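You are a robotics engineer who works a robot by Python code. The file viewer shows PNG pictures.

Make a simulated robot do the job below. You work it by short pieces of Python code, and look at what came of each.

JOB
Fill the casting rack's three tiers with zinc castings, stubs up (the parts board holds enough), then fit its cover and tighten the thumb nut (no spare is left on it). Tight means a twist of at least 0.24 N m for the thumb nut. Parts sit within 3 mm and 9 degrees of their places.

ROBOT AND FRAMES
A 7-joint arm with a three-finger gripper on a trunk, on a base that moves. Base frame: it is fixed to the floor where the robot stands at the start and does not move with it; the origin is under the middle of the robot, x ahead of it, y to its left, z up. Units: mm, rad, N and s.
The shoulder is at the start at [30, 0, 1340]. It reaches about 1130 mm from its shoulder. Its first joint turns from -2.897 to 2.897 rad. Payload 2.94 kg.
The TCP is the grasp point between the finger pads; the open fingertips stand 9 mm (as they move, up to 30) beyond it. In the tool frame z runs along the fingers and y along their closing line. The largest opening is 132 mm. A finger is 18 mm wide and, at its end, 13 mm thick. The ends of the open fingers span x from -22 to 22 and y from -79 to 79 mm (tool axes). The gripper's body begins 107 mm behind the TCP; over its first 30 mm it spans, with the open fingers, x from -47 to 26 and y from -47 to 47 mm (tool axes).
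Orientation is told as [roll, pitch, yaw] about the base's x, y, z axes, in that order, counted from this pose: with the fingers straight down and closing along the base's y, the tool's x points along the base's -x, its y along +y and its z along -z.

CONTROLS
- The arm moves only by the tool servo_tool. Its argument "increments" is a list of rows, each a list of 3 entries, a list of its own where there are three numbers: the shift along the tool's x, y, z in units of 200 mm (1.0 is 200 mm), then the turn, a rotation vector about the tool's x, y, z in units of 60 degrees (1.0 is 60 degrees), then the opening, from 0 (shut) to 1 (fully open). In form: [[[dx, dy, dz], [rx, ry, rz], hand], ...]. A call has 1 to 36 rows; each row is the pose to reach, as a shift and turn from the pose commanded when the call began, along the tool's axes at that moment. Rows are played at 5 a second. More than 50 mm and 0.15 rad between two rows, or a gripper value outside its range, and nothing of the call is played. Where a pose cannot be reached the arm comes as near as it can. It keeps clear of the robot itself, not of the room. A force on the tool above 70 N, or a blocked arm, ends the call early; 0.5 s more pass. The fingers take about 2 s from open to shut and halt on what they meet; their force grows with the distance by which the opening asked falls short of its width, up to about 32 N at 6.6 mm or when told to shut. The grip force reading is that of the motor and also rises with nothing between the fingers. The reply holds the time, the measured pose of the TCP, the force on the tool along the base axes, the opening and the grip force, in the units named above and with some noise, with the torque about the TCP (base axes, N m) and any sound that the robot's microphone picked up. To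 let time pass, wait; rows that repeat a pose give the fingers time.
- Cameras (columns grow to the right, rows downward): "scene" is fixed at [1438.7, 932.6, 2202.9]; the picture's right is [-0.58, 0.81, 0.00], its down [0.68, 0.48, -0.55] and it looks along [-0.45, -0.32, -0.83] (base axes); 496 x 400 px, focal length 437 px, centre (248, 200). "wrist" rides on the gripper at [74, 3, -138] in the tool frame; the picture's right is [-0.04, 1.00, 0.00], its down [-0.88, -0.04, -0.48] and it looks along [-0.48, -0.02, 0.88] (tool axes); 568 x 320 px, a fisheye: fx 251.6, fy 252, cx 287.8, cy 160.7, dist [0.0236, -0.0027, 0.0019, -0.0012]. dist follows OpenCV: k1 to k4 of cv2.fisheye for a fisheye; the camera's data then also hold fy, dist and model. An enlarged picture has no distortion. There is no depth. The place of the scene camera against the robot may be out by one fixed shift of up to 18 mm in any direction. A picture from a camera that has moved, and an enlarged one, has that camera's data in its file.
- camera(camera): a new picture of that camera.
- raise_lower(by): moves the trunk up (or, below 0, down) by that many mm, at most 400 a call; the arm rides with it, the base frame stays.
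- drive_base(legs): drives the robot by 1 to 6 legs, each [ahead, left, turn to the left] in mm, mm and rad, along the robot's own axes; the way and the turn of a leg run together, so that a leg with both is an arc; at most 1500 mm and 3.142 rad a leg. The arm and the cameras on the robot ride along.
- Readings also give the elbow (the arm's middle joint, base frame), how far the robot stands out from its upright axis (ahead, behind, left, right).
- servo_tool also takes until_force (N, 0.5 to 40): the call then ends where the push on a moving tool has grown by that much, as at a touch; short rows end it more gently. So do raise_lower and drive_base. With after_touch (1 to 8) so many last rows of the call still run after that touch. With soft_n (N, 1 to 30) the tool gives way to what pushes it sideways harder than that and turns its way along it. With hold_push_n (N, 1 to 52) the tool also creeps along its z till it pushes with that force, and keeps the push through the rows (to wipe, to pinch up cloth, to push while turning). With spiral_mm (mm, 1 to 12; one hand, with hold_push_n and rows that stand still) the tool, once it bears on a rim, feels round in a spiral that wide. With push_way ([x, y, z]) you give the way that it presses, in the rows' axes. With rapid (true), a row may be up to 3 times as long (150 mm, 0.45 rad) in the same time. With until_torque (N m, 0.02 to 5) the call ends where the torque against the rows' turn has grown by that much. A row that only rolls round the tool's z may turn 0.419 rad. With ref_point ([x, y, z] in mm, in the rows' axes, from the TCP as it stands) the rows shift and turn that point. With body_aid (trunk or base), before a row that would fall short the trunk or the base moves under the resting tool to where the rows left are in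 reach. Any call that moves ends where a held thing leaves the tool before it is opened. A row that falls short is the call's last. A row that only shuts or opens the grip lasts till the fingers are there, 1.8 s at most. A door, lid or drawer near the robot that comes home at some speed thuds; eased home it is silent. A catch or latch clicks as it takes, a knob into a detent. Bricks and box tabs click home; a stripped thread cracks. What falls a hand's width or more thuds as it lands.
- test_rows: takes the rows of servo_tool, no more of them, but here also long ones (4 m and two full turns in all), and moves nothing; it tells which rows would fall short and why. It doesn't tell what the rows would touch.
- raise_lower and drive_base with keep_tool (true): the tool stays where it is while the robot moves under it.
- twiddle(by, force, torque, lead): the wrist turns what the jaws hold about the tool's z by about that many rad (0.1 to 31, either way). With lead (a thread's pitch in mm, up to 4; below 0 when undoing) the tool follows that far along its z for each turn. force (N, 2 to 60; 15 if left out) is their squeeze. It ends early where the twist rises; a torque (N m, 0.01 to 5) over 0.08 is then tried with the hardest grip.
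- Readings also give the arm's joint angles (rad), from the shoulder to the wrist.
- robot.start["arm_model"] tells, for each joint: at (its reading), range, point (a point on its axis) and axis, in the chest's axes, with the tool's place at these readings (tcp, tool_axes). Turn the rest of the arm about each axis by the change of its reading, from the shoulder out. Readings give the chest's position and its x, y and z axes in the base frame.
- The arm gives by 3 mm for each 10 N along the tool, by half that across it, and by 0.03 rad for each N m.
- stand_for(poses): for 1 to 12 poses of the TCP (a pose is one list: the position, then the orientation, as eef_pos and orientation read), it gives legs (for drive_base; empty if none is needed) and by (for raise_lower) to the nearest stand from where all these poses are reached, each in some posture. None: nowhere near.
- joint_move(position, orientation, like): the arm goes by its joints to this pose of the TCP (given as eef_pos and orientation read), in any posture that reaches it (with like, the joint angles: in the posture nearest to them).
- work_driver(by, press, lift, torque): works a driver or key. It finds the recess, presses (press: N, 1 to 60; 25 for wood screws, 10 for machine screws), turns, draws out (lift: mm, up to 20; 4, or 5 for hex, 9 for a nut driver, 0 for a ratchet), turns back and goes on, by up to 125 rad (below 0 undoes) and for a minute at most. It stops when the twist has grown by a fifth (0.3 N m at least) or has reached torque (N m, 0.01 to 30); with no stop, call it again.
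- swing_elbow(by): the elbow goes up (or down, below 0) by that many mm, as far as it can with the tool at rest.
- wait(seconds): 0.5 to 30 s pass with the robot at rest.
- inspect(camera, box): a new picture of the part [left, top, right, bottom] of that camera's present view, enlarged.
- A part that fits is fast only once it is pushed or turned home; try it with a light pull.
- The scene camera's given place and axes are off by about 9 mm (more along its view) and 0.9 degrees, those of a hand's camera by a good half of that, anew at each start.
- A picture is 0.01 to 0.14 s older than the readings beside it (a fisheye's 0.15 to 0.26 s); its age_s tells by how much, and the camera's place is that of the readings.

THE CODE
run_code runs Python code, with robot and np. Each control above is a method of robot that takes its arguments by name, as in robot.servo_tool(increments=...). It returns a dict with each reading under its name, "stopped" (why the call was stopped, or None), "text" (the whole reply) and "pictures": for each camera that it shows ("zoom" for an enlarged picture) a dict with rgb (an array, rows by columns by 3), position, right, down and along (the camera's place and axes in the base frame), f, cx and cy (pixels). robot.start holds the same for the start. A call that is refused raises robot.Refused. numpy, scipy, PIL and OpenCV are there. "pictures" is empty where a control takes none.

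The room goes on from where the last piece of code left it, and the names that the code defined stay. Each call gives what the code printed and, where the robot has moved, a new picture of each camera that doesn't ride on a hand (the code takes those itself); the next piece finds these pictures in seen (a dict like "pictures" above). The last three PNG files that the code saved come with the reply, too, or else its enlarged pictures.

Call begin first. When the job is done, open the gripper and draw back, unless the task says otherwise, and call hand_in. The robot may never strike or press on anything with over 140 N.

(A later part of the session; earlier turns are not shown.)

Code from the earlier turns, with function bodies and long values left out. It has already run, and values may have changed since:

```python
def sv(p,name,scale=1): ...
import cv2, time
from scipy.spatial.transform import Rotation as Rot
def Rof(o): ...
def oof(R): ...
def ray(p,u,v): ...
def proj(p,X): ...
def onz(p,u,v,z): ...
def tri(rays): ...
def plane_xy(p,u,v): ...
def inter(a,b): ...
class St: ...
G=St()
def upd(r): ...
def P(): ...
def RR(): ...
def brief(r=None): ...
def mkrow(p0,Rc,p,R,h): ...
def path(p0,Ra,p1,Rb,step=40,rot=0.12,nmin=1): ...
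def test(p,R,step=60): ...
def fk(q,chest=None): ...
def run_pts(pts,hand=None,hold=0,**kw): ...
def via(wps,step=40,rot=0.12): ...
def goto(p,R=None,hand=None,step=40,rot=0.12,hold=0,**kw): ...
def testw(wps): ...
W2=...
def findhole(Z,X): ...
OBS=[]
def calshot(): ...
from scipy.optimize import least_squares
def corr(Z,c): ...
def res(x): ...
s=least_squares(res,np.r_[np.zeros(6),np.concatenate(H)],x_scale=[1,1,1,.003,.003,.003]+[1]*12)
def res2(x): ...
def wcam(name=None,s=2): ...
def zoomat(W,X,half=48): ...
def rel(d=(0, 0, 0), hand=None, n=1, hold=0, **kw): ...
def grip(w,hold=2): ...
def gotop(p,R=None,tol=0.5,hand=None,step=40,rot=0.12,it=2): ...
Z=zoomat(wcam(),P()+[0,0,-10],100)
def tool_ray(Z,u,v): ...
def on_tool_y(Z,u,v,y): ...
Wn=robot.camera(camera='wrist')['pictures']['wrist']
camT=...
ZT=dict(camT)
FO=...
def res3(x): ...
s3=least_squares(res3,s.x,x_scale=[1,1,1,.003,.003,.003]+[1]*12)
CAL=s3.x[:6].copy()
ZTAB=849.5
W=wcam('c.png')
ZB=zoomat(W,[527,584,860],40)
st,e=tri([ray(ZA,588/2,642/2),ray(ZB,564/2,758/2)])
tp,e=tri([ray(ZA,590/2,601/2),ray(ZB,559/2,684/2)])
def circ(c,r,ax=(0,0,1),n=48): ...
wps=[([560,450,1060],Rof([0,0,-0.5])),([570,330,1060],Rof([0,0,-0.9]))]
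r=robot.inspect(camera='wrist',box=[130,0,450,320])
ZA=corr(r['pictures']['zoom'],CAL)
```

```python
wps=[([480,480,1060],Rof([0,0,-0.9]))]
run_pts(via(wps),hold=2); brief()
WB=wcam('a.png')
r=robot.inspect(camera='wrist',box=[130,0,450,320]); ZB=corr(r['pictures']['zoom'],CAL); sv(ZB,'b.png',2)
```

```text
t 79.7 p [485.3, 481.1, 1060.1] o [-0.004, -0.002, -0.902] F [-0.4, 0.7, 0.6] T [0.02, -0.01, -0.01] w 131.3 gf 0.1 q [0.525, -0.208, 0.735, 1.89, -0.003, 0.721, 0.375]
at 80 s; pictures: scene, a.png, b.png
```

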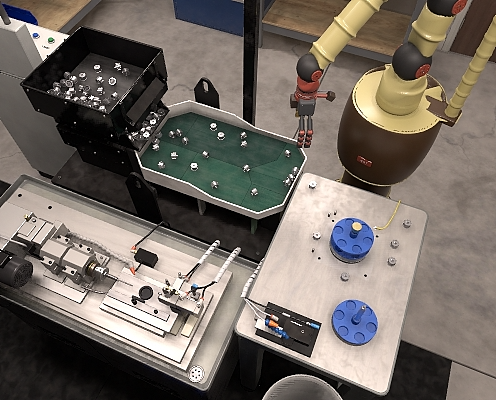

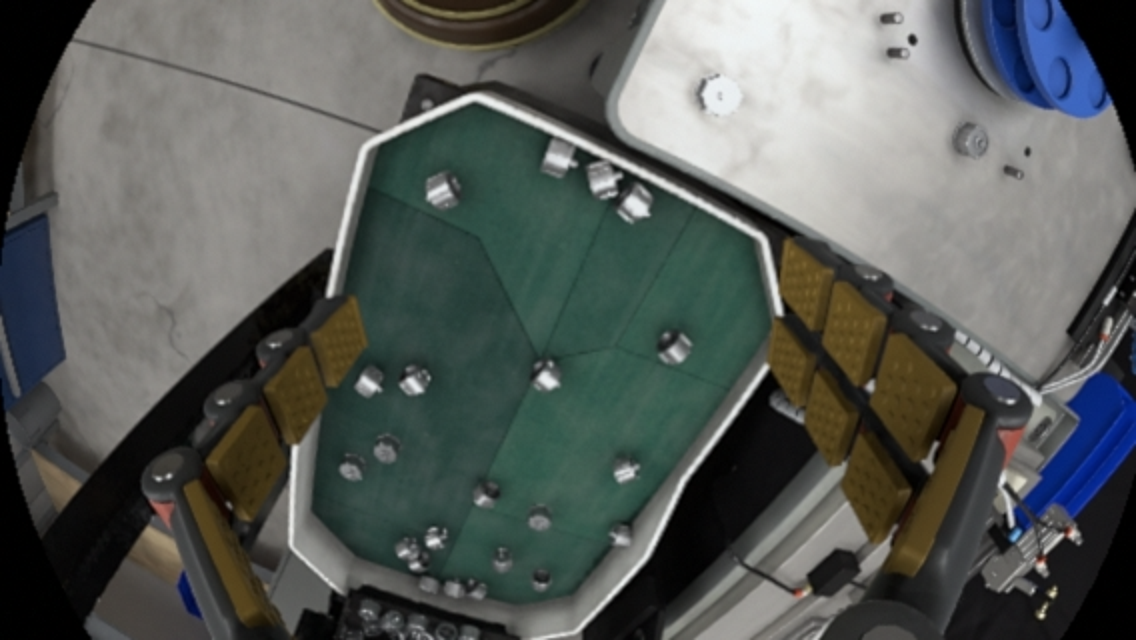

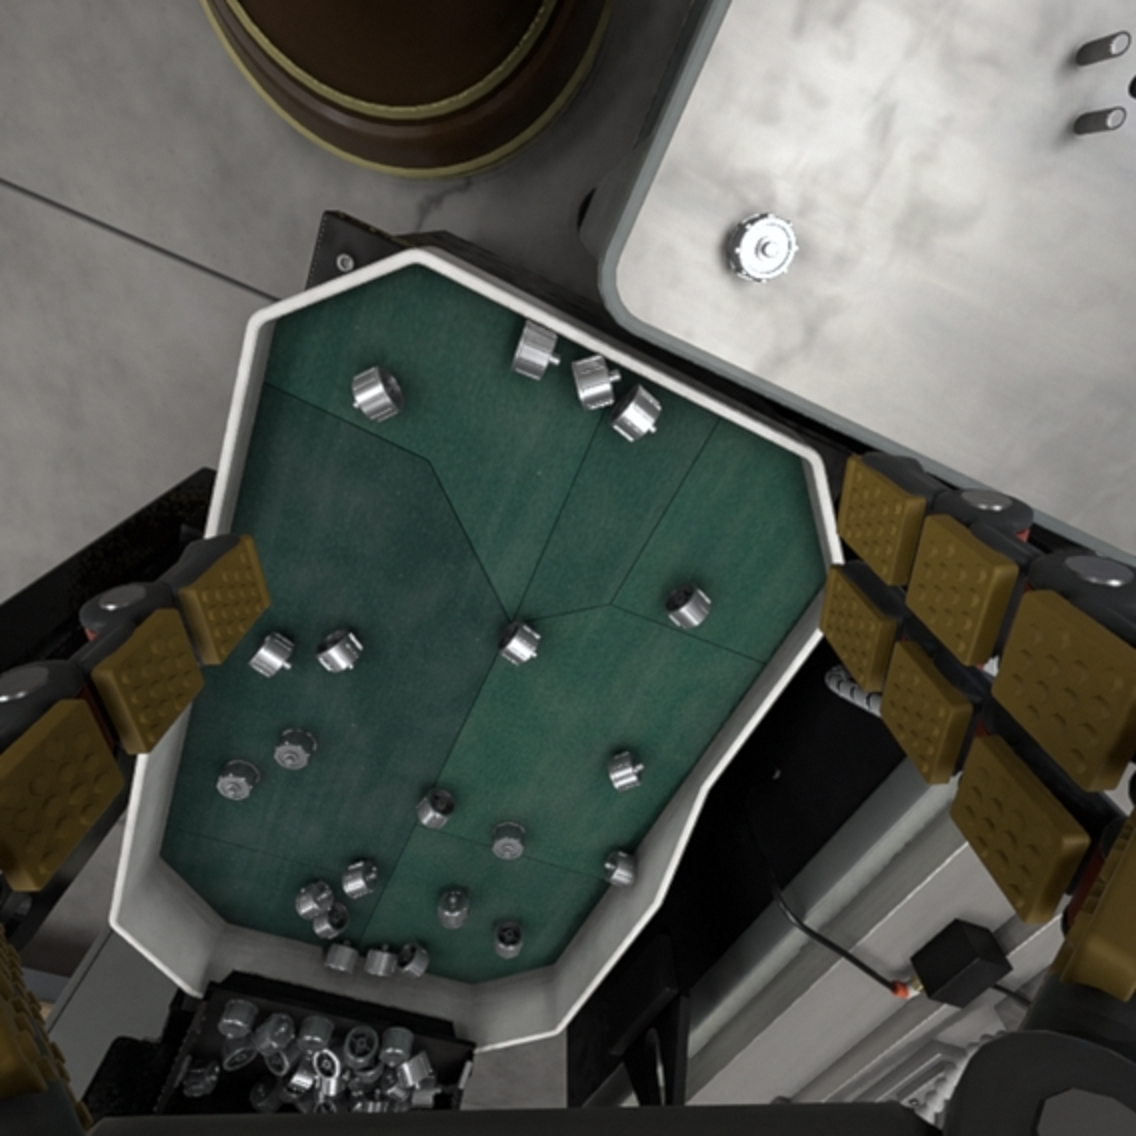

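```python
def T2(a,b): return tri([ray(ZA,a[0]/2,a[1]/2),ray(ZB,b[0]/2,b[1]/2)])
for n,a,b in [('seam1',(443,124),(429,460)),('seam2',(663,344),(611,603)),('seam3',(426,658),(413,824)),('fl c1',(490,871),(476,984)),('fl c2',(580,846),(555,962)),('fl c3',(206,793),(226,924)),
 ('wt1',(934,92),(815,456)),('wt2',(586,913),(559,1029)),('wt3',(712,738),(660,900)),('wt4',(768,598),(703,796)),('wt5',(168,860),(196,993)),('chute1',(490,935),(473,1045)),('chute2',(184,843),(214,983)),('seamw',(236,3),(266,382)),('seamw2',(814,49),(718,421)),('seamw3',(843,429),(764,662))]:
    X,e=T2(a,b); print(n,X,np.round(e[0],2))
# scene camera refit
rs=robot.inspect(camera='scene',box=[15,15,175,144]); ZH=rs['pictures']['zoom']; sv(ZH,'b.png',2)
def topview(Z,x0,x1,y0,y1,z,s=2):
    # rows: x growing downward ; cols: y growing right
    xs=np.arange(x0,x1,1/s); ys=np.arange(y0,y1,1/s)
    Xg,Yg=np.meshgrid(xs,ys,indexing='ij')
    uv=proj(Z,np.stack([Xg.ravel(),Yg.ravel(),np.full(Xg.size,z)],1)).astype(np.float32).reshape(len(xs),len(ys),2)
    return cv2.remap(Z['rgb'],uv[...,0],uv[...,1],cv2.INTER_CUBIC)
def gridon(im,x0,x1,y0,y1,s,g=50):
    im=im.copy()
    for x in range(int(np.ceil(x0/g)*g),int(x1),g):
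        cv2.line(im,(0,int((x-x0)*s)),(im.shape[1],int((x-x0)*s)),(255,255,0),1); cv2.putText(im,str(x),(2,int((x-x0)*s)-2),0,0.45,(255,80,80),1)
    for y in range(int(np.ceil(y0/g)*g),int(y1),g):
        cv2.line(im,(int((y-y0)*s),0),(int((y-y0)*s),im.shape[0]),(255,255,0),1); cv2.putText(im,str(y),(int((y-y0)*s)+2,12),0,0.45,(255,80,80),1)
    return im
sv(gridon(topview(ZB,330,860,-200,600,813,1.6),330,860,-200,600,1.6),'a.png')
```

```text
seam1 [460.06 387.03 797.02] 0.51
seam2 [613.95 370.9  795.56] 0.69
seam3 [613.71 104.24 796.66] 2.6
fl c1 [778.81 -60.84 797.92] 0.25
fl c2 [831.9    1.76 787.89] 0.31
fl c3 [ 538.05 -121.52  792.98] 0.96
wt1 [637.57 527.14 819.55] 0.46
wt2 [840.4   -4.31 844.79] 0.01
wt3 [795.72 196.18 845.23] 0.57
wt4 [756.2  295.04 833.23] 0.48
wt5 [ 539.89 -126.55  852.9 ] 0.59
chute1 [792.14 -76.26 843.61] 1.36
chute2 [543.1  -85.31 862.95] 0.56
seamw [359.27 371.31 794.09] 0.17
seamw2 [583.07 509.18 809.15] 1.24
seamw3 [732.8  396.85 797.78] 0.26
at 80 s; pictures: b.png, a.png
```

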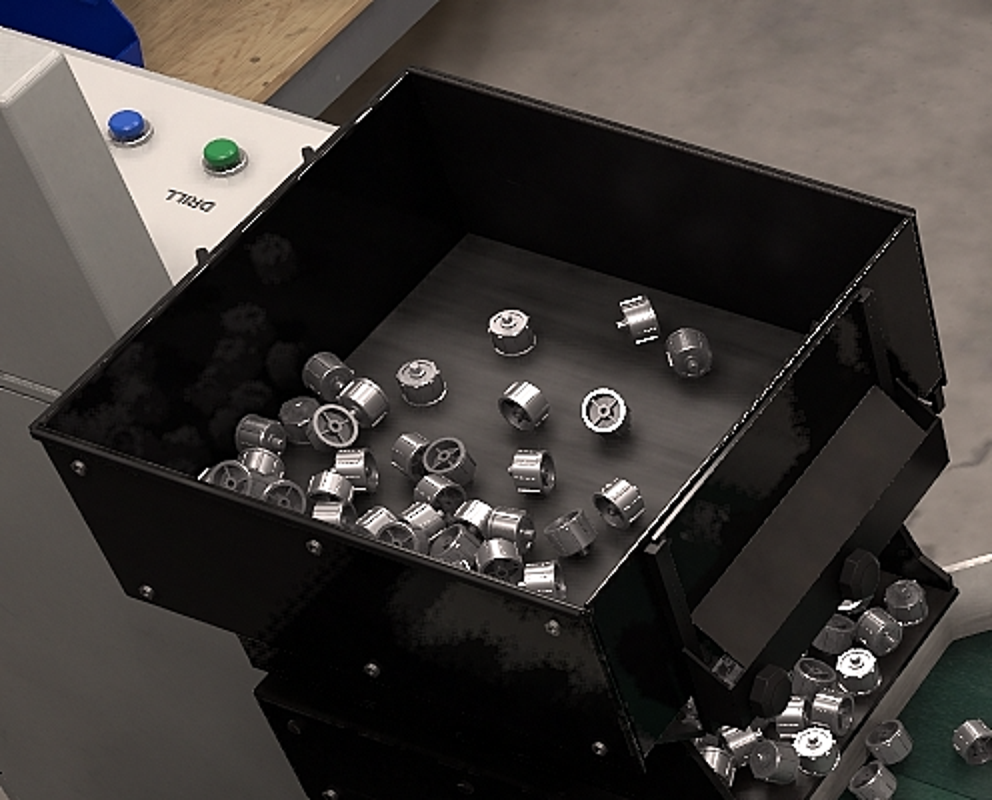

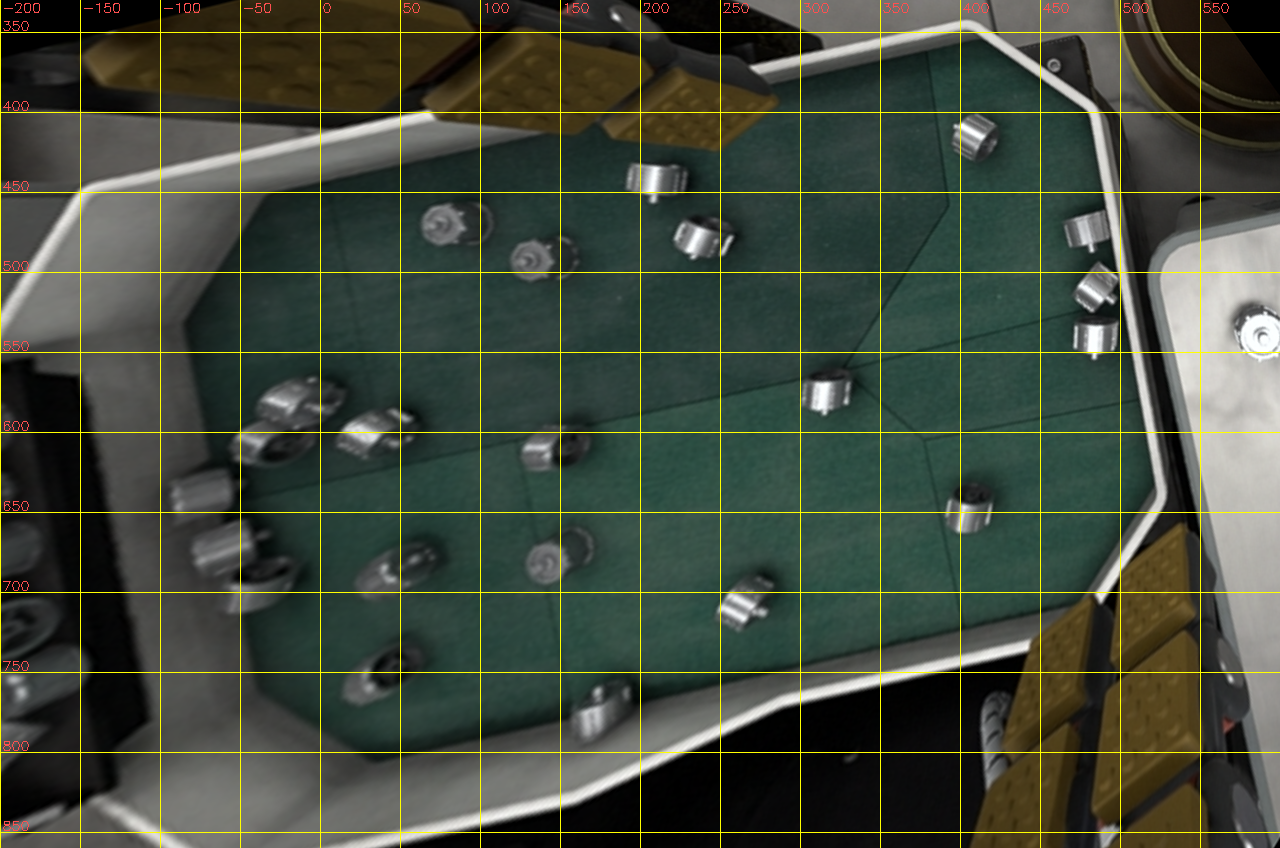

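```python
goto([530,400,1000],Rof([0,0,-0.5]),hand=40/132)
upd(robot.raise_lower(by=-90,keep_tool=True)); print(G.r['chest position'],G.r['stands out'])
for xy in [(520,380),(600,230)]:
    goto([*xy,900],Rof([0,0,-0.5]))
    gotop([*xy,840],Rof([0,0,-0.5]))
    rel([0,0,-22],n=14,until_force=3); brief()
    rel([0,0,60],n=2)
print(tri([ray(ZH,588/2,612/2),ray(W2,447/2,68/2)]),tri([ray(ZH,912/2,212/2),ray(W2,250/2,80/2)]))
print(tri([ray(ZH,588/2,612/2),ray(W2,420/2,72/2)]),tri([ray(ZH,912/2,212/2),ray(W2,287/2,88/2)]))
```

```text
[103.8, 687.0, 1131.8] [493.0, 300.0, 270.0, 348.0]
OFF by 3.18747549010185 clock: 85.1
eef_pos: [522.6, 381.2, 898.6]
orientation: [0.007, 0.008, -0.499]
force: [0.5, -0.7, -0.2]
wrist_torque: [0.0, -0.02, -0.02]
grip_width: 40.3
gripper_force: 0.0
joint angles: [0.665, 0.06
STOPPED: stopped in row 13: the force on the tool changed by as much as was asked; the commanded pose now lies on the row's line, as far along as the tool got
t 90.3 p [518.4, 378.1, 825.8] o [0.001, -0.002, -0.501] F [-0.1, -0.5, -0.2] T [0.0, 0.02, -0.03] w 40.3 gf 0.0 q [0.672, 0.162, 0.869, 1.587, 0.005, 0.518, -0.182]
STOPPED: stopped in row 10: the force on the tool changed by as much as was asked; the commanded pose now lies on the row's line, as far along as the tool got
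t 97.5 p [601.2, 229.0, 825.6] o [0.0, 0.002, -0.498] F [-0.2, -0.5, 0.2] T [0.0, 0.01, -0.03] w 40.3 gf 0.1 q [0.77, 0.539, 0.661, 1.175, 0.0, 0.764, -0.274]
(array([ 839.38,  -64.76, 1135.25]), [np.float64(9.950604843891323), np.float64(9.950604843891242)]) (array([ 472.56, -166.55, 1104.88]), [np.float64(3.4509944888015482), np.float64(3.450994488801707)])
(array([ 810.98,  -90.  , 1123.69]), [np.float64(29.761075571449584), np.float64(29.76107557144959)]) (array([ 533.37, -110.57, 1149.55]), [np.float64(19.423432343063187), np.float64(19.423432343063205)])
at 98 s; pictures: scene
```

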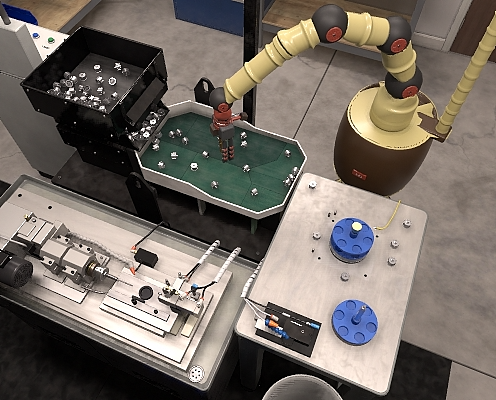

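```python
from scipy.optimize import minimize
ZB0=795.7; RC=13.4; TIP=30.3
K=np.array([0,0,1.])
def hvec(a): return np.array([np.cos(a),np.sin(a),0.])
def Rgrasp(ha,th,side=1,roll=0.):
    # ha: heading of the stub; hand leans toward the stub by th; side=+1: camera on the side away from the stub
    a=hvec(ha); z=-np.sin(th)*a-np.cos(th)*K; y=side*np.cross(K,a); x=np.cross(y,z)
    R=np.stack([x,y,z],1)
    return Rot.from_rotvec(a*roll).as_matrix()@R
def cast_polys(Z,c,ax):
    body=np.vstack([circ(c-9.5*ax,13.6,ax,32),circ(c-7.5*ax,13.6,ax,32),circ(c+8*ax,13.0,ax,32),circ(c+9.3*ax,11.8,ax,32)])
    stub=np.vstack([circ(c+8*ax,2.8,ax,12),circ(c+15.5*ax,2.8,ax,12)])
    return [cv2.convexHull(proj(Z,b).astype(np.float32))[:,0] for b in(body,stub)]
def rend(polys,shape):
    m=np.zeros(shape,np.uint8)
    for p in polys: cv2.fillConvexPoly(m,np.round(p*16).astype(np.int32),255,cv2.LINE_AA,4)
    return m
def metal(Z):
    im=cv2.GaussianBlur(Z['rgb'].astype(np.float32),(0,0),1.0)
    g=(im[...,1]-im[...,0])/(im.sum(2)+12)
    return np.clip((0.06-g)/0.03,-1,1)
def fit_side(Z,xy,ha,z=None,rng=(-0.4,0,0.4),M=None):
    z=ZB0+RC if z is None else z
    if M is None: M=metal(Z)
    def f(x):
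        m=rend(cast_polys(Z,np.array([x[0],x[1],z]),hvec(x[2]/14)),M.shape)
        return -(m*M).sum()/255
    best=None
    for dh in rng:
        x0=np.array([xy[0],xy[1],(ha+dh)*14])
        s=minimize(f,x0,method='Nelder-Mead',options=dict(initial_simplex=np.vstack([x0,x0+3*np.eye(3)]),xatol=0.03,fatol=1))
        if best is None or s.fun<best.fun: best=s
    c=np.array([best.x[0],best.x[1],z]); ha=best.x[2]/14
    area=rend(cast_polys(Z,c,hvec(ha)),M.shape).sum()/255
    return c,ha,-best.fun/area
def draw(Z,polys,col=(255,0,0),im=None):
    im=Z['rgb'].copy() if im is None else im
    for p in polys: cv2.polylines(im,[np.round(np.array(p)*16).astype(np.int32)],True,col,1,cv2.LINE_AA,4)
    return im
def tcp_for(c,R,d,x0=0.): return c-R[:,2]*(TIP-d)-R[:,0]*x0
c=np.array([574,319,ZB0+RC]); ha=0.0; th=np.radians(25)
R=Rgrasp(ha,th)
goto([620,320,950],R,hand=50/132)
gotop(tcp_for(c,R,-50),R); brief()
W=wcam(); Z=zoomat(W,c,40)
t0=time.time(); c,ha,sc=fit_side(Z,c,ha); print(c,np.degrees(ha),sc,time.time()-t0)
sv(draw(Z,cast_polys(Z,c,hvec(ha))),'a.png',1.5); sv(((metal(Z)+1)*127).astype(np.uint8),'b.png')
```

```text
t 102.3 p [606.6, 319.4, 882.3] o [0.001, 0.435, -0.005] F [-1.0, 0.5, 0.0] T [-0.03, 0.0, 0.01] w 50.2 gf 0.1 q [0.559, 0.613, 0.539, 1.129, -0.236, 1.236, -0.436]
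[575.98 312.85 809.1 ] -5.989345039185633 0.696346061473293 0.7940154075622559
at 102 s; pictures: scene, a.png, b.png
```

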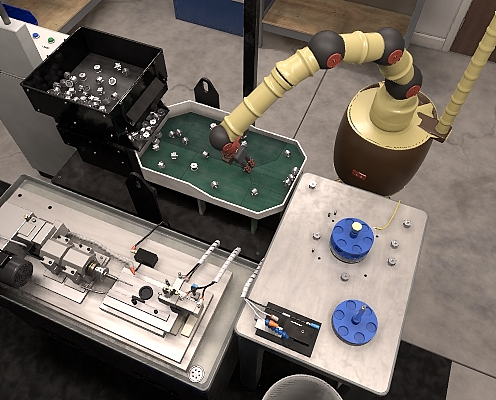

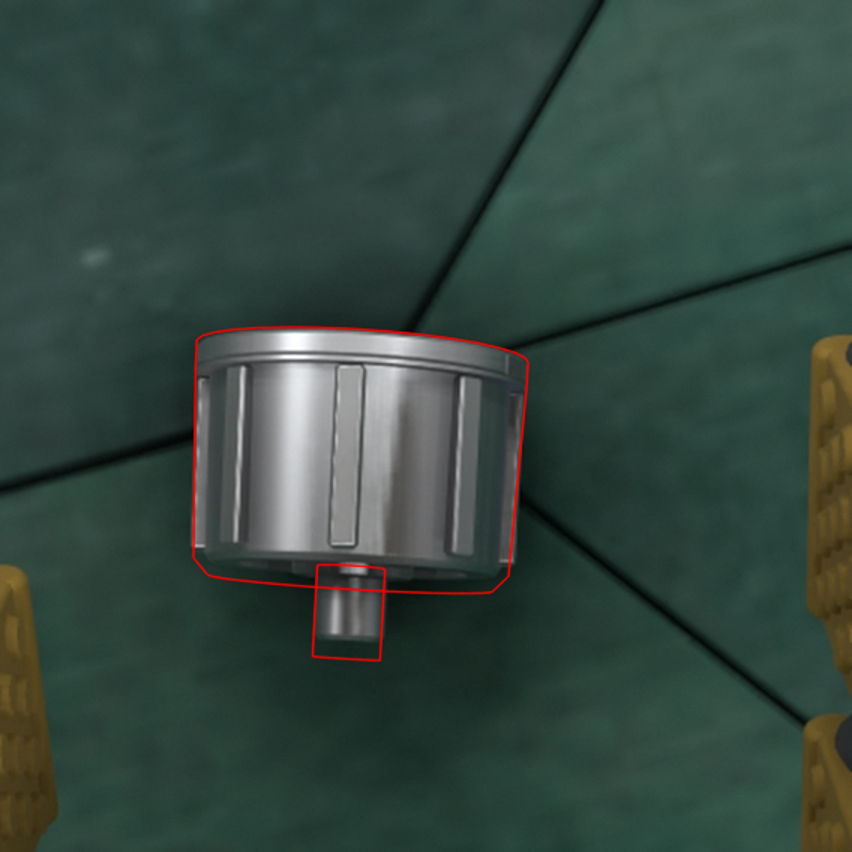

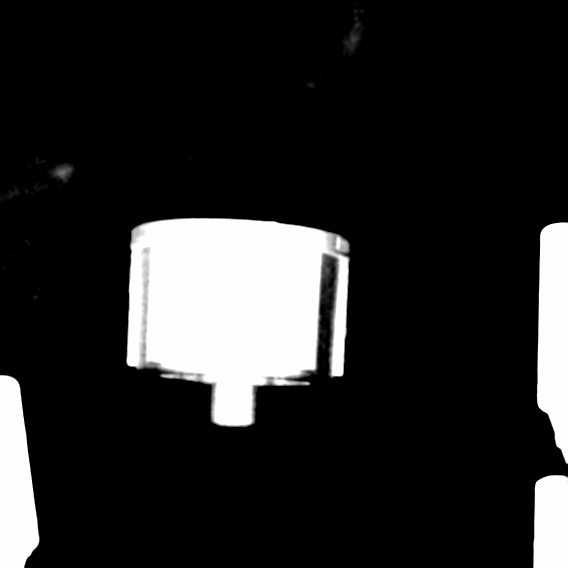

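```python
def cast_polys(Z,c,ax):
    body=np.vstack([circ(c-8.9*ax,13.5,ax,32),circ(c-6.9*ax,13.5,ax,32),circ(c+7.6*ax,13.0,ax,32),circ(c+8.8*ax,11.6,ax,32)])
    stub=np.vstack([circ(c+8*ax,2.7,ax,12),circ(c+14.6*ax,2.7,ax,12)])
    return [cv2.convexHull(proj(Z,b).astype(np.float32))[:,0] for b in(body,stub)]
def metal(Z):
    im=cv2.GaussianBlur(Z['rgb'].astype(np.float32),(0,0),1.0)
    g=(im[...,1]-im[...,0])/(im.sum(2)+12)
    return np.clip((0.075-g)/0.035,-1,1)
c,ha,sc=fit_side(Z,c,ha); print(c,np.degrees(ha),sc)
sv(draw(Z,cast_polys(Z,c,hvec(ha))),'a.png',1.5)
def fine(p,R,tol=0.5,it=3,force=4,step=2.5):
    # slow guarded approach with corrections
    for i in range(it):
        e=np.linalg.norm(P()-np.array(p)); a=np.linalg.norm(Rot.from_matrix(RR().T@R).as_rotvec())
        if e<tol and a<0.005: break
        r=run_pts(via([(p,R)],step,0.03),None,1,until_force=force)
        if r.get('stopped'): return False
    return True
R=Rgrasp(ha,th)
gotop(tcp_for(c,R,-22),R,hand=42/132); brief()
ok=fine(tcp_for(c,R,3),R); brief(); print(ok,P()-tcp_for(c,R,3))
W=wcam(); Z=zoomat(W,c,60); sv(draw(Z,cast_polys(Z,c,hvec(ha))),'b.png',1.5)
```

```text
[575.36 312.9  809.1 ] -5.698573777800296 0.8647548533008372
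t 104.6 p [597.9, 310.5, 855.0] o [0.0, 0.436, -0.103] F [0.3, 0.5, -0.4] T [0.0, 0.01, 0.0] w 42.1 gf 0.0 q [0.59, 0.658, 0.545, 1.108, -0.209, 1.223, -0.379]
t 108.5 p [587.1, 311.4, 833.3] o [-0.001, 0.436, -0.103] F [0.2, 0.5, -0.7] T [0.01, -0.02, -0.01] w 42.1 gf 0.1 q [0.595, 0.663, 0.569, 1.124, -0.22, 1.176, -0.372]
True [ 0.26 -0.36 -0.54]
at 109 s; pictures: scene, a.png, b.png
```

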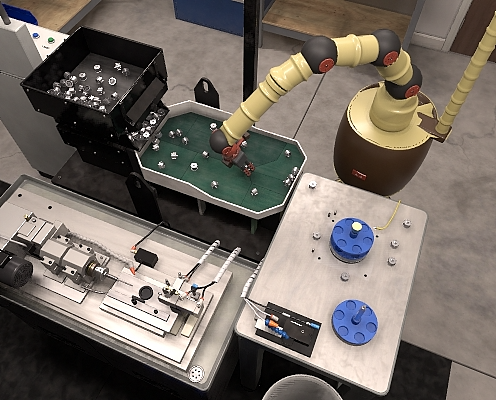

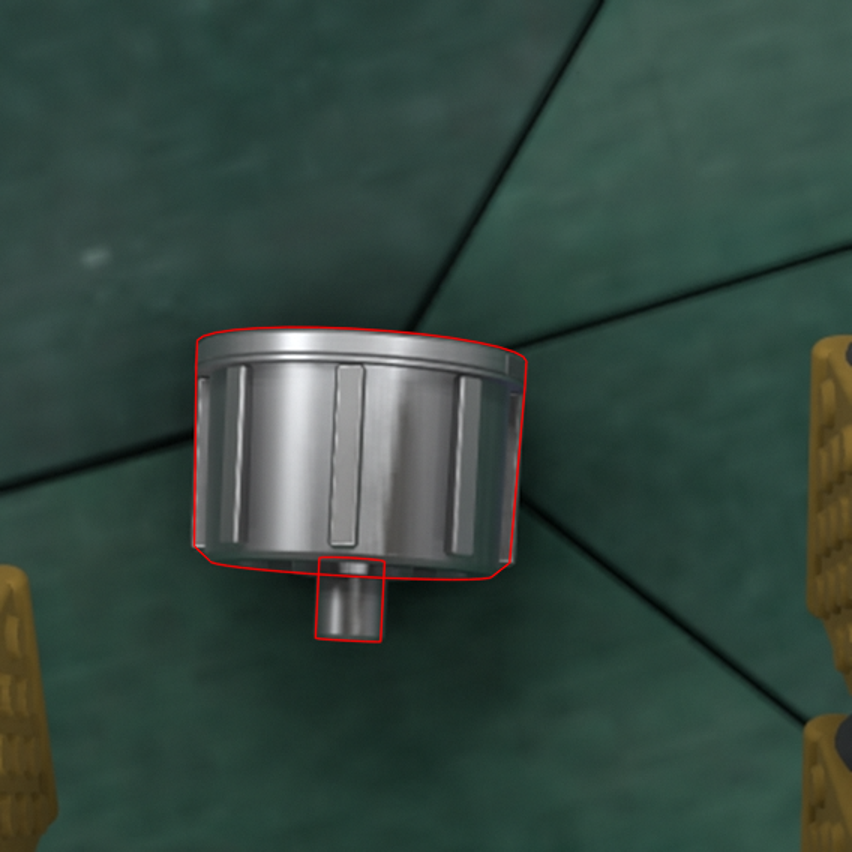

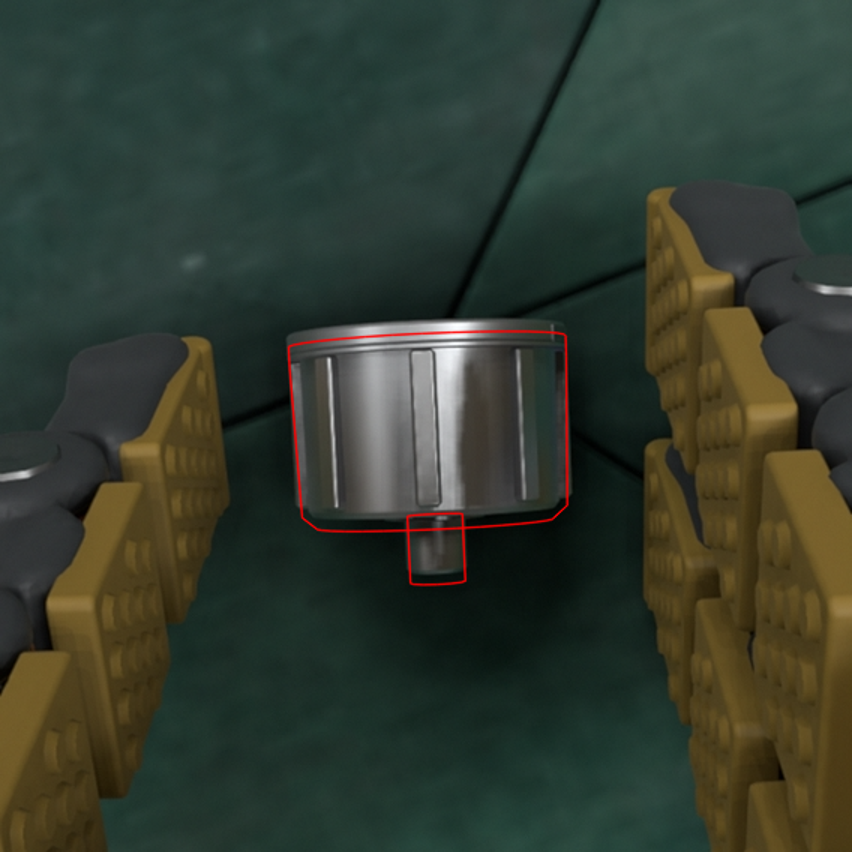

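```python
c,ha2,sc=fit_side(Z,c,ha,rng=(0,)); print(c,np.degrees(ha2),sc)
grip(31,1); grip(23,3); brief()
cT=RR().T@(c-P()); aT=RR().T@hvec(ha); print(cT,aT)
rel([0,0,12],n=3); rel([0,0,50],n=3); brief()
c2=P()+RR()@cT
W=wcam(); Z=zoomat(W,c2,60); sv(draw(Z,cast_polys(Z,c2,RR()@aT)),'b.png',1.5)
```

```text
[574.16 312.93 809.1 ] -5.641560445465997 0.8811395393911856
t 111.3 p [587.1, 312.6, 834.3] o [-0.004, 0.434, -0.102] F [0.6, -0.6, -0.3] T [0.02, -0.02, 0.02] w 27.5 gf 17.6 q [0.595, 0.661, 0.569, 1.126, -0.222, 1.175, -0.37]
[ 1.11 -0.88 28.29] [-0.91  0.   -0.42]
t 113.4 p [588.2, 311.4, 897.2] o [-0.004, 0.432, -0.102] F [0.3, 0.5, -0.2] T [0.01, -0.02, 0.02] w 27.5 gf 18.1 q [0.593, 0.581, 0.538, 1.157, -0.215, 1.253, -0.387]
at 113 s; pictures: scene, b.png
```

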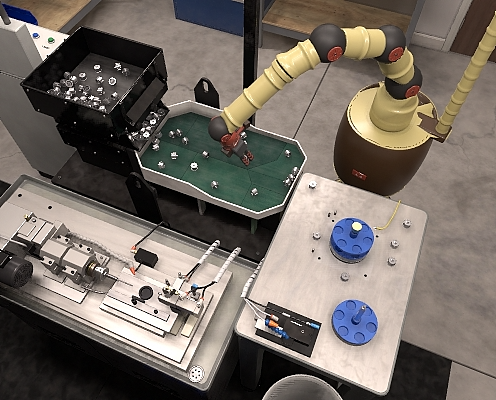

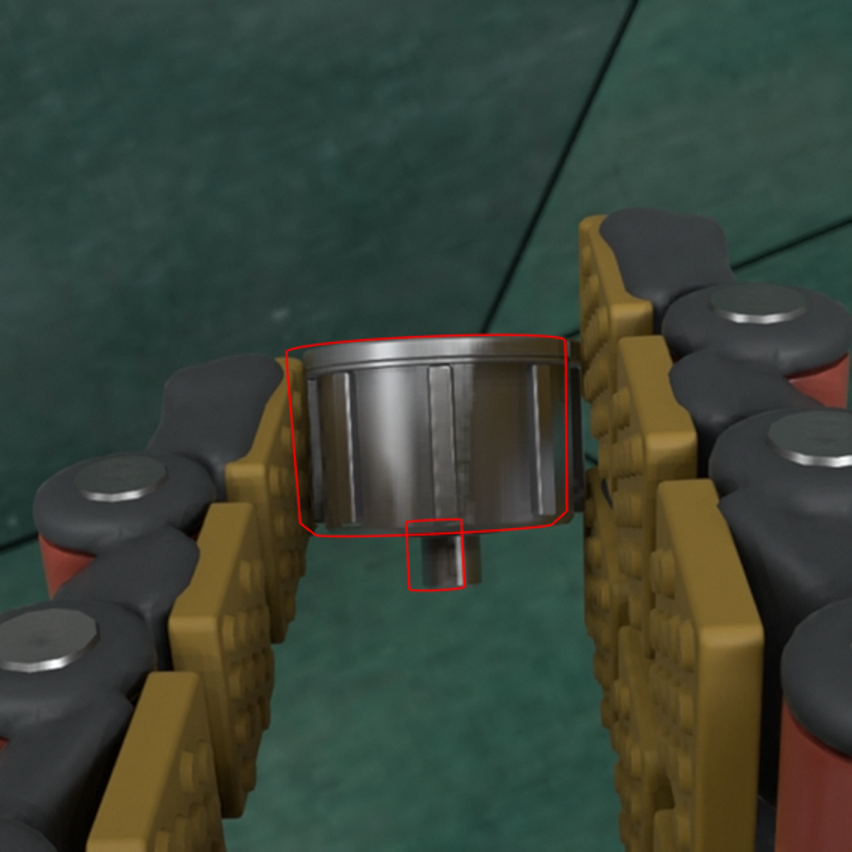

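```python
def lowest(R,cT,aT):
    a=R@aT; tau=np.arccos(a[2])
    cz=(R@cT)[2]
    lowc=cz-(8.9*np.cos(tau)+13.6*np.sin(tau))
    F=np.array([[x,y,TIP] for x,y in [(22,14),(22,27),(-22,14),(-22,27),(9,-14),(9,-27),(-9,-14),(-9,-27)]])
    lowf=(F@R.T)[:,2].min()
    return lowc,lowf,np.degrees(tau)
cT[1]=0.3
hb=np.radians(-120); phi=np.radians(37)
Rr=Rgrasp(hb,-phi); print(lowest(Rr,cT,aT))
tgt=np.array([575,317,0.])+6.6*hvec(hb)
lc,lf,tau=lowest(Rr,cT,aT)
pr=tgt-Rr@cT; pr[2]=ZB0-min(lc,lf)
wps=[([580,320,900],Rgrasp(np.radians(-60),0)),(pr+[0,0,40],Rr)]
print(testw(wps))
run_pts(via(wps),hold=1); brief()
gotop(pr+[0,0,10],Rr)
ok=fine(pr+[0,0,-2],Rr,it=1,force=2,step=1.0); brief(); print(P()-pr)
c2=P()+RR()@cT
W=wcam(); Z=zoomat(W,c2,60); sv(draw(Z,cast_polys(Z,c2,RR()@aT)),'a.png',1.5)
```

```text
(np.float64(-37.526533407012565), np.float64(-37.43858646377804), np.float64(28.133317720048634))
every row is in reach
t 117.9 p [577.2, 326.3, 870.8] o [-0.005, -0.647, -2.092] F [1.0, -0.5, 0.0] T [0.0, -0.01, 0.01] w 27.5 gf 18.2 q [0.396, 0.262, 0.951, 1.262, -0.826, 0.949, 2.288]
STOPPED: stopped in row 13: the force on the tool changed by as much as was asked; the commanded pose now lies on the row's line, as far along as the tool got
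t 123.1 p [579.1, 328.0, 832.8] o [-0.003, -0.643, -2.087] F [-0.3, 0.5, 1.8] T [-0.01, 0.02, -0.01] w 27.5 gf 18.3 q [0.394, 0.323, 0.979, 1.227, -0.853, 0.908, 2.335]
[-0.41  2.59 -0.43]
at 123 s; pictures: scene, a.png
```

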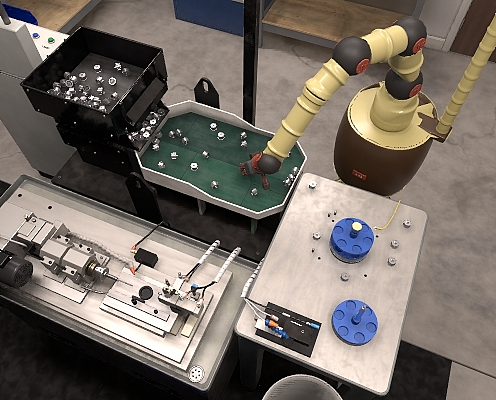

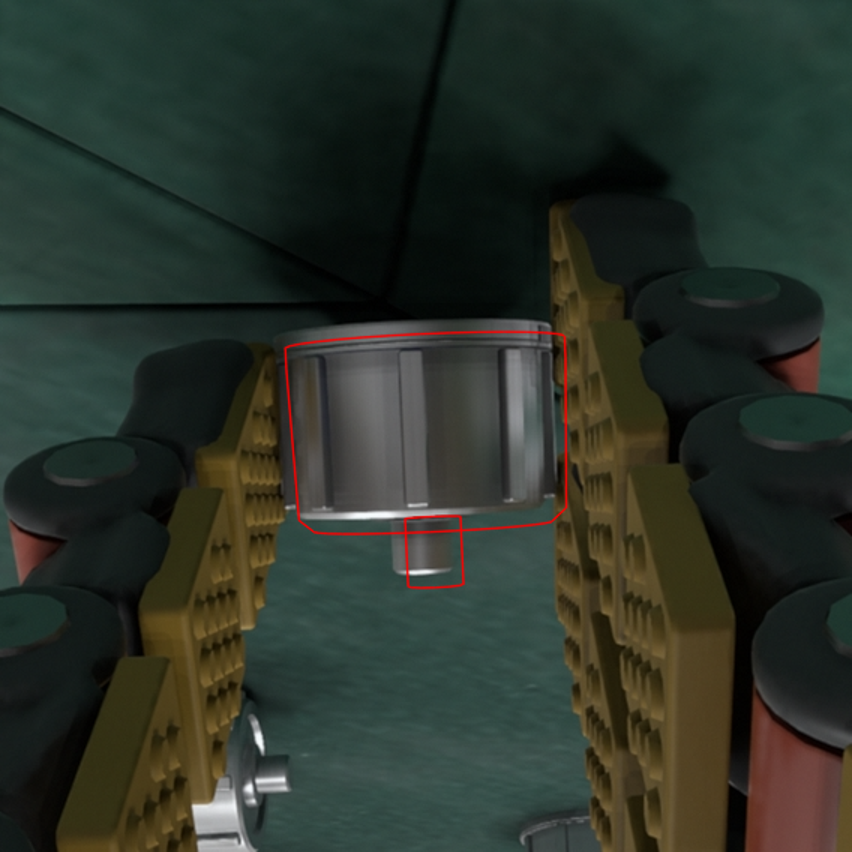

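```python
def camtool():
    Wn=robot.camera(camera='wrist')['pictures']['wrist']
    return RR().T@(Wn['position']-P()), RR().T@Wn['along']*1000, RR().T@Wn['right']*1000
print(camtool())
upd(robot.wait(seconds=0.5)); brief(); print(camtool())
grip(38,3); brief()
W=wcam(); Z=zoomat(W,c2,60); sv(Z,'a.png',1.5)
rel([0,0,20],n=4); rel([0,0,40],n=2,hold=2); brief(); print(camtool())
W=wcam(); Z=zoomat(W,[575,317,805],50); sv(Z,'b.png',1.5)
```

```text
(array([  74.1 ,    3.25, -137.  ]), array([-473.89,  -20.08,  880.42]), array([-44.44, 999.07,  -1.19]))
t 123.6 p [579.1, 328.0, 832.8] o [-0.003, -0.643, -2.087] F [-0.6, -0.6, 0.8] T [-0.03, -0.02, -0.01] w 27.5 gf 18.2 q [0.394, 0.323, 0.979, 1.227, -0.853, 0.908, 2.335]
(array([  74.16,    3.26, -136.92]), array([-474.02,  -20.04,  880.39]), array([-44.54, 998.98,  -1.24]))
t 125.0 p [579.5, 328.1, 833.1] o [-0.005, -0.643, -2.085] F [0.3, -1.0, 0.0] T [-0.01, 0.02, -0.01] w 37.9 gf 0.0 q [0.393, 0.323, 0.979, 1.227, -0.852, 0.909, 2.334]
t 127.3 p [578.6, 327.4, 891.0] o [-0.005, -0.643, -2.085] F [-0.1, -0.5, 0.4] T [0.01, -0.02, 0.0] w 37.9 gf 0.0 q [0.394, 0.227, 0.941, 1.281, -0.808, 0.962, 2.258]
(array([  74.21,    3.24, -137.59]), array([-474.19,  -19.95,  880.19]), array([-43.5 , 999.07,  -0.77]))
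at 127 s; pictures: scene, a.png, b.png
```

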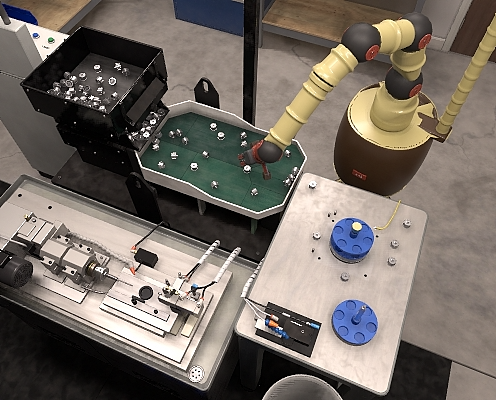

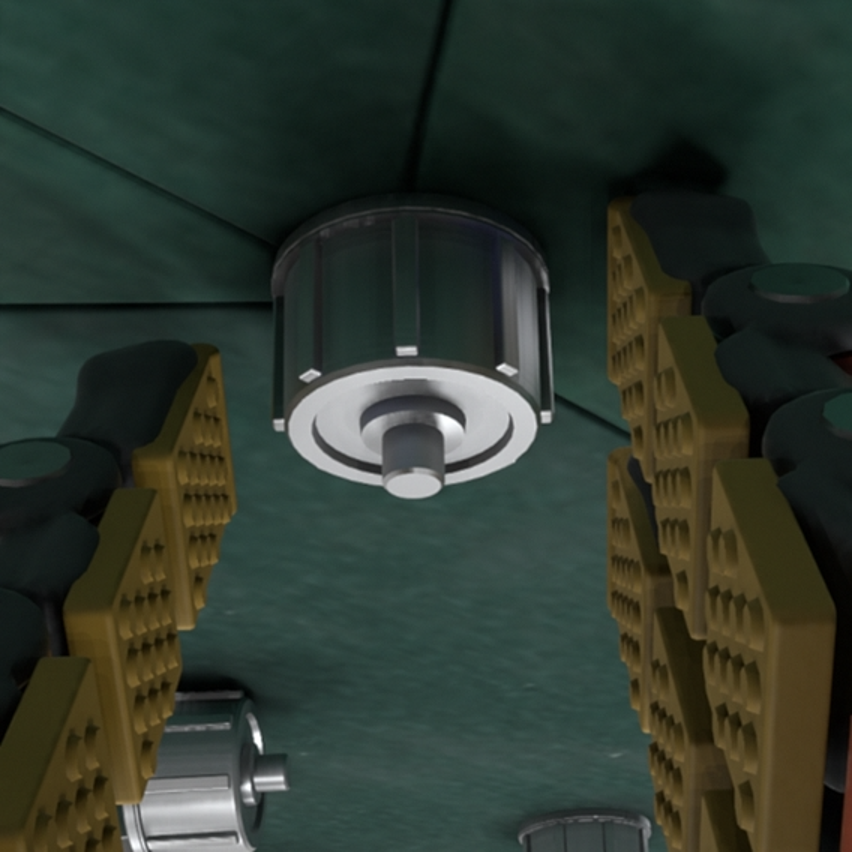

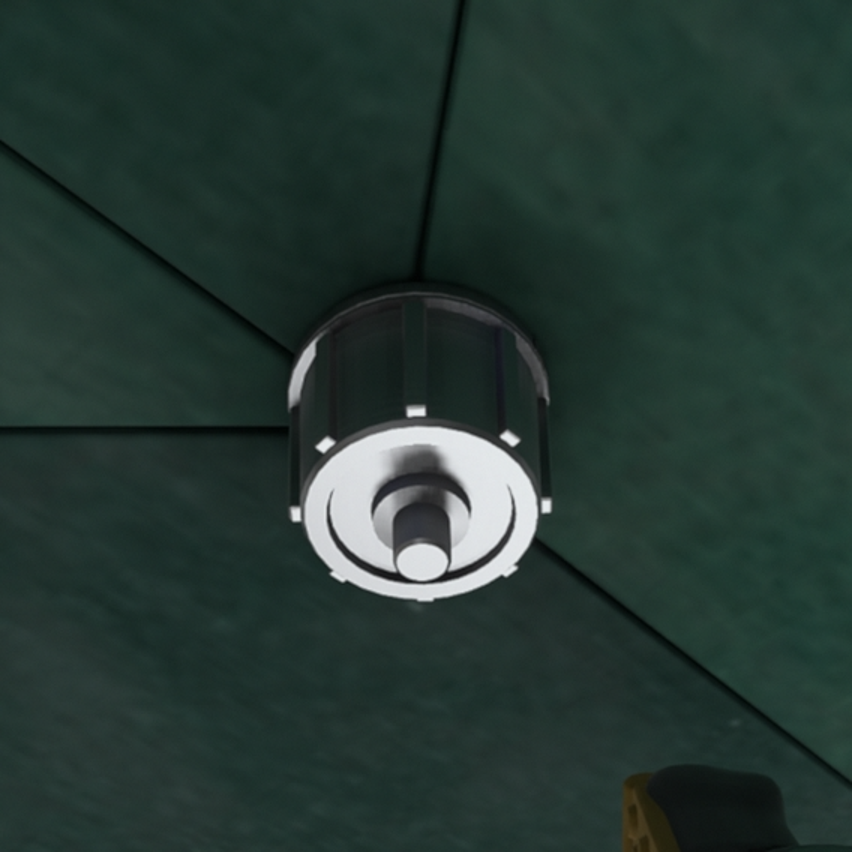

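```python
for o in OBS[::3]:
    k,Z_,u,v,p_,R_=o; print(p_,R_.T@(Z_['position']-p_),R_.T@Z_['along']*1000,R_.T@Z_['right']*1000)
MT=np.stack([camT['right'],camT['down'],camT['along']],1); U_,_,V_=np.linalg.svd(MT); MT=U_@V_
def rig(Z,p,R,c):
    Z=dict(Z); Z['position']=p+R@(camT['position']+MT@c[:3]); M=R@MT@Rot.from_rotvec(c[3:6]).as_matrix()
    Z['right'],Z['down'],Z['along']=M.T; return Z
def res4(x,wf=1.0):
    out=[]
    for k,Z_,u,v,p_,R_ in OBS:
        o,d=ray(rig(Z_,p_,R_,x[:6]),u,v); X=x[6+3*k:9+3*k]; out+=list((X-o)-d*((X-o)@d))
    Zc=rig(ZT,np.zeros(3),np.eye(3),x[:6])
    for (u,v),X in FO:
        o,d=ray(Zc,u/2,v/2); X=np.array(X); out+=list(wf*((X-o)-d*((X-o)@d)))
    out+=[0.7*(x[8+3*k]-849.5) for k in range(4)]
    return np.array(out)
s4=least_squares(res4,s3.x,x_scale=[1,1,1,.003,.003,.003]+[1]*12)
print(s4.x[:3],np.degrees(s4.x[3:6]),s4.x[6:].reshape(4,3)); e=res4(s4.x); print(np.sqrt((e[:78]**2).sum()/26)); print(e[:96].reshape(-1,3))
```

```text
[ 688.2  808.2 1150.7] [  73.01    2.98 -137.16] [-475.37  -22.64  879.47] [-44.29 999.01   1.82]
[ 643.2  801.3 1067.1] [  73.26    4.   -136.07] [-475.02  -22.4   879.68] [-42.6  999.1    2.34]
[ 643.2  801.3 1067.1] [  73.26    4.   -136.07] [-475.02  -22.4   879.68] [-42.6  999.1    2.34]
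[ 659.1  768.9 1070.8] [  74.02    3.89 -138.4 ] [-476.45  -19.13  878.96] [-43.69 999.01  -1.98]
[ 680.   790.1 1071.1] [  73.79    2.82 -137.03] [-477.23  -18.9   878.63] [-43.7  999.05  -2.27]
[ 599.5  760.5 1079.2] [  73.19    3.08 -137.82] [-476.96  -20.66  878.8 ] [-41.4  999.18   0.98]
[ 660.2  829.9 1073. ] [  74.34    1.62 -136.33] [-473.81  -20.86  880.45] [-44.87 999.    -0.46]
[ 690.7  829.1 1069.2] [  72.54    2.63 -136.78] [-474.1   -22.31  880.2 ] [-43.53 999.15   1.94]
[ 598.8  701.1 1058.9] [  74.58    2.88 -137.15] [-474.46  -21.6   880.  ] [-45.04 999.02   0.26]
[ 1.87 -3.75 12.87] [-0.14 -0.03  0.11] [[613.36 721.79 850.08]
 [580.14 877.45 849.61]
 [735.91 911.09 849.6 ]
 [769.25 755.03 850.21]]
0.8308563273586889
[[ 0.88  0.15 -0.04]
 [ 0.55 -0.6   0.02]
 [ 0.41 -0.02  0.15]
 [ 1.02 -0.2   0.17]
 [ 1.19 -0.44 -0.07]
 [ 0.63 -0.36  0.19]
 [ 0.77 -0.22  0.47]
 [-1.36 -0.26  0.07]
 [-1.09  0.03  0.18]
 [-0.48 -0.44 -0.25]
 [-0.19 -0.87  0.1 ]
 [-0.41 -0.61 -0.31]
 [ 0.03 -0.57 -0.02]
 [ 0.56 -0.18  0.07]
 [ 0.09 -0.39 -0.12]
 [-0.08  0.2   0.05]
 [ 0.59  0.19  0.3 ]
 [-0.45  1.11 -0.52]
 [-0.27  0.8   0.  ]
 [-0.39  0.81 -0.07]
 [-0.64  0.78 -0.55]
 [ 0.09  0.01 -0.04]
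 [-0.3   0.55  0.08]
 [-0.2   0.25 -0.09]
 [-0.47  0.26 -0.12]
 [-0.47  0.03 -0.35]
 [-0.16  0.3  -0.01]
 [-0.32  0.2  -0.13]
 [-0.05 -0.26  0.01]
 [ 0.15 -0.1   0.08]
 [-0.32 -0.31 -0.1 ]
 [-0.25 -0.12 -0.13]]
at 127 s; pictures: none, as the robot has not moved
```

```python
G.off=np.zeros(3)
def wcam(name=None,s=2,settle=True):
    if settle: upd(robot.wait(seconds=0.5))
    Wn=robot.camera(camera='wrist')['pictures']['wrist']
    Rt=np.stack([Wn['right'],Wn['down'],Wn['along']],1)@MT.T
    G.Pt=np.array(Wn['position'])-Rt@camT['position']; G.Rt=Rt
    G.off=P()-G.Pt
    p=corr(Wn,CAL)
    if name: sv(p,name,s)
    return p
UB=hvec(np.radians(13)); VB=hvec(np.radians(103))
def uv2(u,v): return u*UB+v*VB
def mosaic(ims,name,cols=3,size=420):
    ims=[cv2.resize(i['rgb'] if isinstance(i,dict) else i,(size,size),interpolation=cv2.INTER_AREA) for i in ims]
    while len(ims)%cols: ims.append(np.zeros((size,size,3),np.uint8))
    sv(np.vstack([np.hstack(ims[i:i+cols]) for i in range(0,len(ims),cols)]),name)
LOG=[]
def safe(wps):
    t=testw(wps)
    if not t.startswith('every'): raise RuntimeError(t)
    r=run_pts(via(wps),hold=1)
    if r.get('stopped'): raise RuntimeError('stopped')
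def look_side(xy,had,thd=25,side=1,rolld=0,rng=(-0.4,0,0.4),zs=900,standoff=50):
    ha=np.radians(had); c=np.array([xy[0],xy[1],ZB0+RC]); R=Rgrasp(ha,np.radians(thd),side,np.radians(rolld))
    p=tcp_for(c,R,-standoff); G.hand=54/132
    safe([([p[0],p[1],max(zs,p[2])],R),(p,R)])
    W=wcam(); Z=zoomat(W,c,44); c,ha,sc=fit_side(Z,c,ha,rng=rng)
    LOG.append(draw(Z,cast_polys(Z,c,hvec(ha)))); print('fit',c,round(np.degrees(ha),1),round(sc,2),'off',G.off)
    return c,ha,sc
def grab_side(c,ha,thd=25,side=1,rolld=0,d=2.6,x0=0,op=40,y0=0):
    R=Rgrasp(ha,np.radians(thd),side,np.radians(rolld))
    gotop(tcp_for(c,R,-20,x0)+G.off-R[:,1]*y0,R,hand=op/132,it=1)
    W=wcam(); Z=zoomat(W,c,44); M=metal(Z)
    c1,ha1,sc=fit_side(Z,c,ha,rng=(0,),M=M)
    if np.linalg.norm(c1-c)<2.5 and abs(ha1-ha)<0.1: c,ha=c1,(ha+ha1)/2
    else: print('second fit differs',c1-c,ha1-ha)
    R=Rgrasp(ha,np.radians(thd),side,np.radians(rolld))
    p=tcp_for(c,R,d,x0)+G.off-R[:,1]*y0
    ok=fine(p,R,tol=0.7,it=2)
    if not ok:
        print('touched at',P()-p)
        if (P()-p)[2]>3: raise RuntimeError('blocked')
        rel([0,0,1.0])
    W=wcam(); cT=G.Rt.T@(c-G.Pt); aT=G.Rt.T@hvec(ha)
    grip(31,1); grip(22.5,3); w=G.r['grip_width']; cT[1]=0
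    rel([0,0,12],n=3); rel([0,0,50],n=2)
    W=wcam(); c2=G.Pt+G.Rt@cT; Z=zoomat(W,c2,50); LOG.append(draw(Z,cast_polys(Z,c2,G.Rt@aT)))
    print('held',w,G.r['grip_width'],G.r['gripper_force'],cT,aT)
    if not 25.5<G.r['grip_width']<29: raise RuntimeError('grip')
    G.cT,G.aT,G.side=cT,aT,side
def stand(xy,hbd=-120,taud=28,mid=None):
    cT,aT=G.cT,G.aT; hb=np.radians(hbd)
    a=hvec(hb)*np.sin(np.radians(taud))+K*np.cos(np.radians(taud)); y=G.side*np.cross(K,hvec(hb))
    yT=np.array([0,1.,0]); yT-=aT*(aT@yT); yT/=np.linalg.norm(yT)
    Rr=np.stack([a,y,np.cross(a,y)],1)@np.stack([aT,yT,np.cross(aT,yT)],1).T
    lc,lf,tau=lowest(Rr,cT,aT); print('gap',round(lc-lf,1),'lean',np.degrees(np.arccos(-Rr[2,2])).round(1))
    tgt=np.array([xy[0],xy[1],0.])+6.6*hvec(hb); pr=tgt-Rr@cT; pr[2]=ZB0-min(lc,lf)
    wps=(mid or [])+[([pr[0],pr[1],895],Rr),(pr+[0,0,10],Rr)]
    safe(wps); gotop(pr+[0,0,7],Rr,tol=1,it=1)
    ok=fine(pr+[0,0,-2.5],Rr,it=1,force=2,step=1.0); print('down',P()-pr)
    grip(38,3); rel([0,0,20],n=3); rel([0,0,45],n=2)
    W=wcam(); Z=zoomat(W,[xy[0],xy[1],ZB0+9],50); LOG.append(Z['rgb'])
LOG=[]
safe([([620,380,900],Rof([0,0,-1.0]))])
c,ha,sc=look_side((648,408),0)
assert sc>0.7
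grab_side(c,ha)
stand(uv2(735,200),mid=[([660,370,900],Rof([0,0,-1.0]))])
mosaic(LOG,'a.png')
```

```text
fit [650.68 404.97 809.1 ] -11.7 0.86 off [ 0.55  1.16 -0.13]
held 27.4 27.4 18.6 [ 0.07  0.   26.06] [-0.91 -0.01 -0.42]
gap 2.5 lean 37.1
down [ 0.33  1.27 -1.6 ]
at 156 s; pictures: scene, a.png
```

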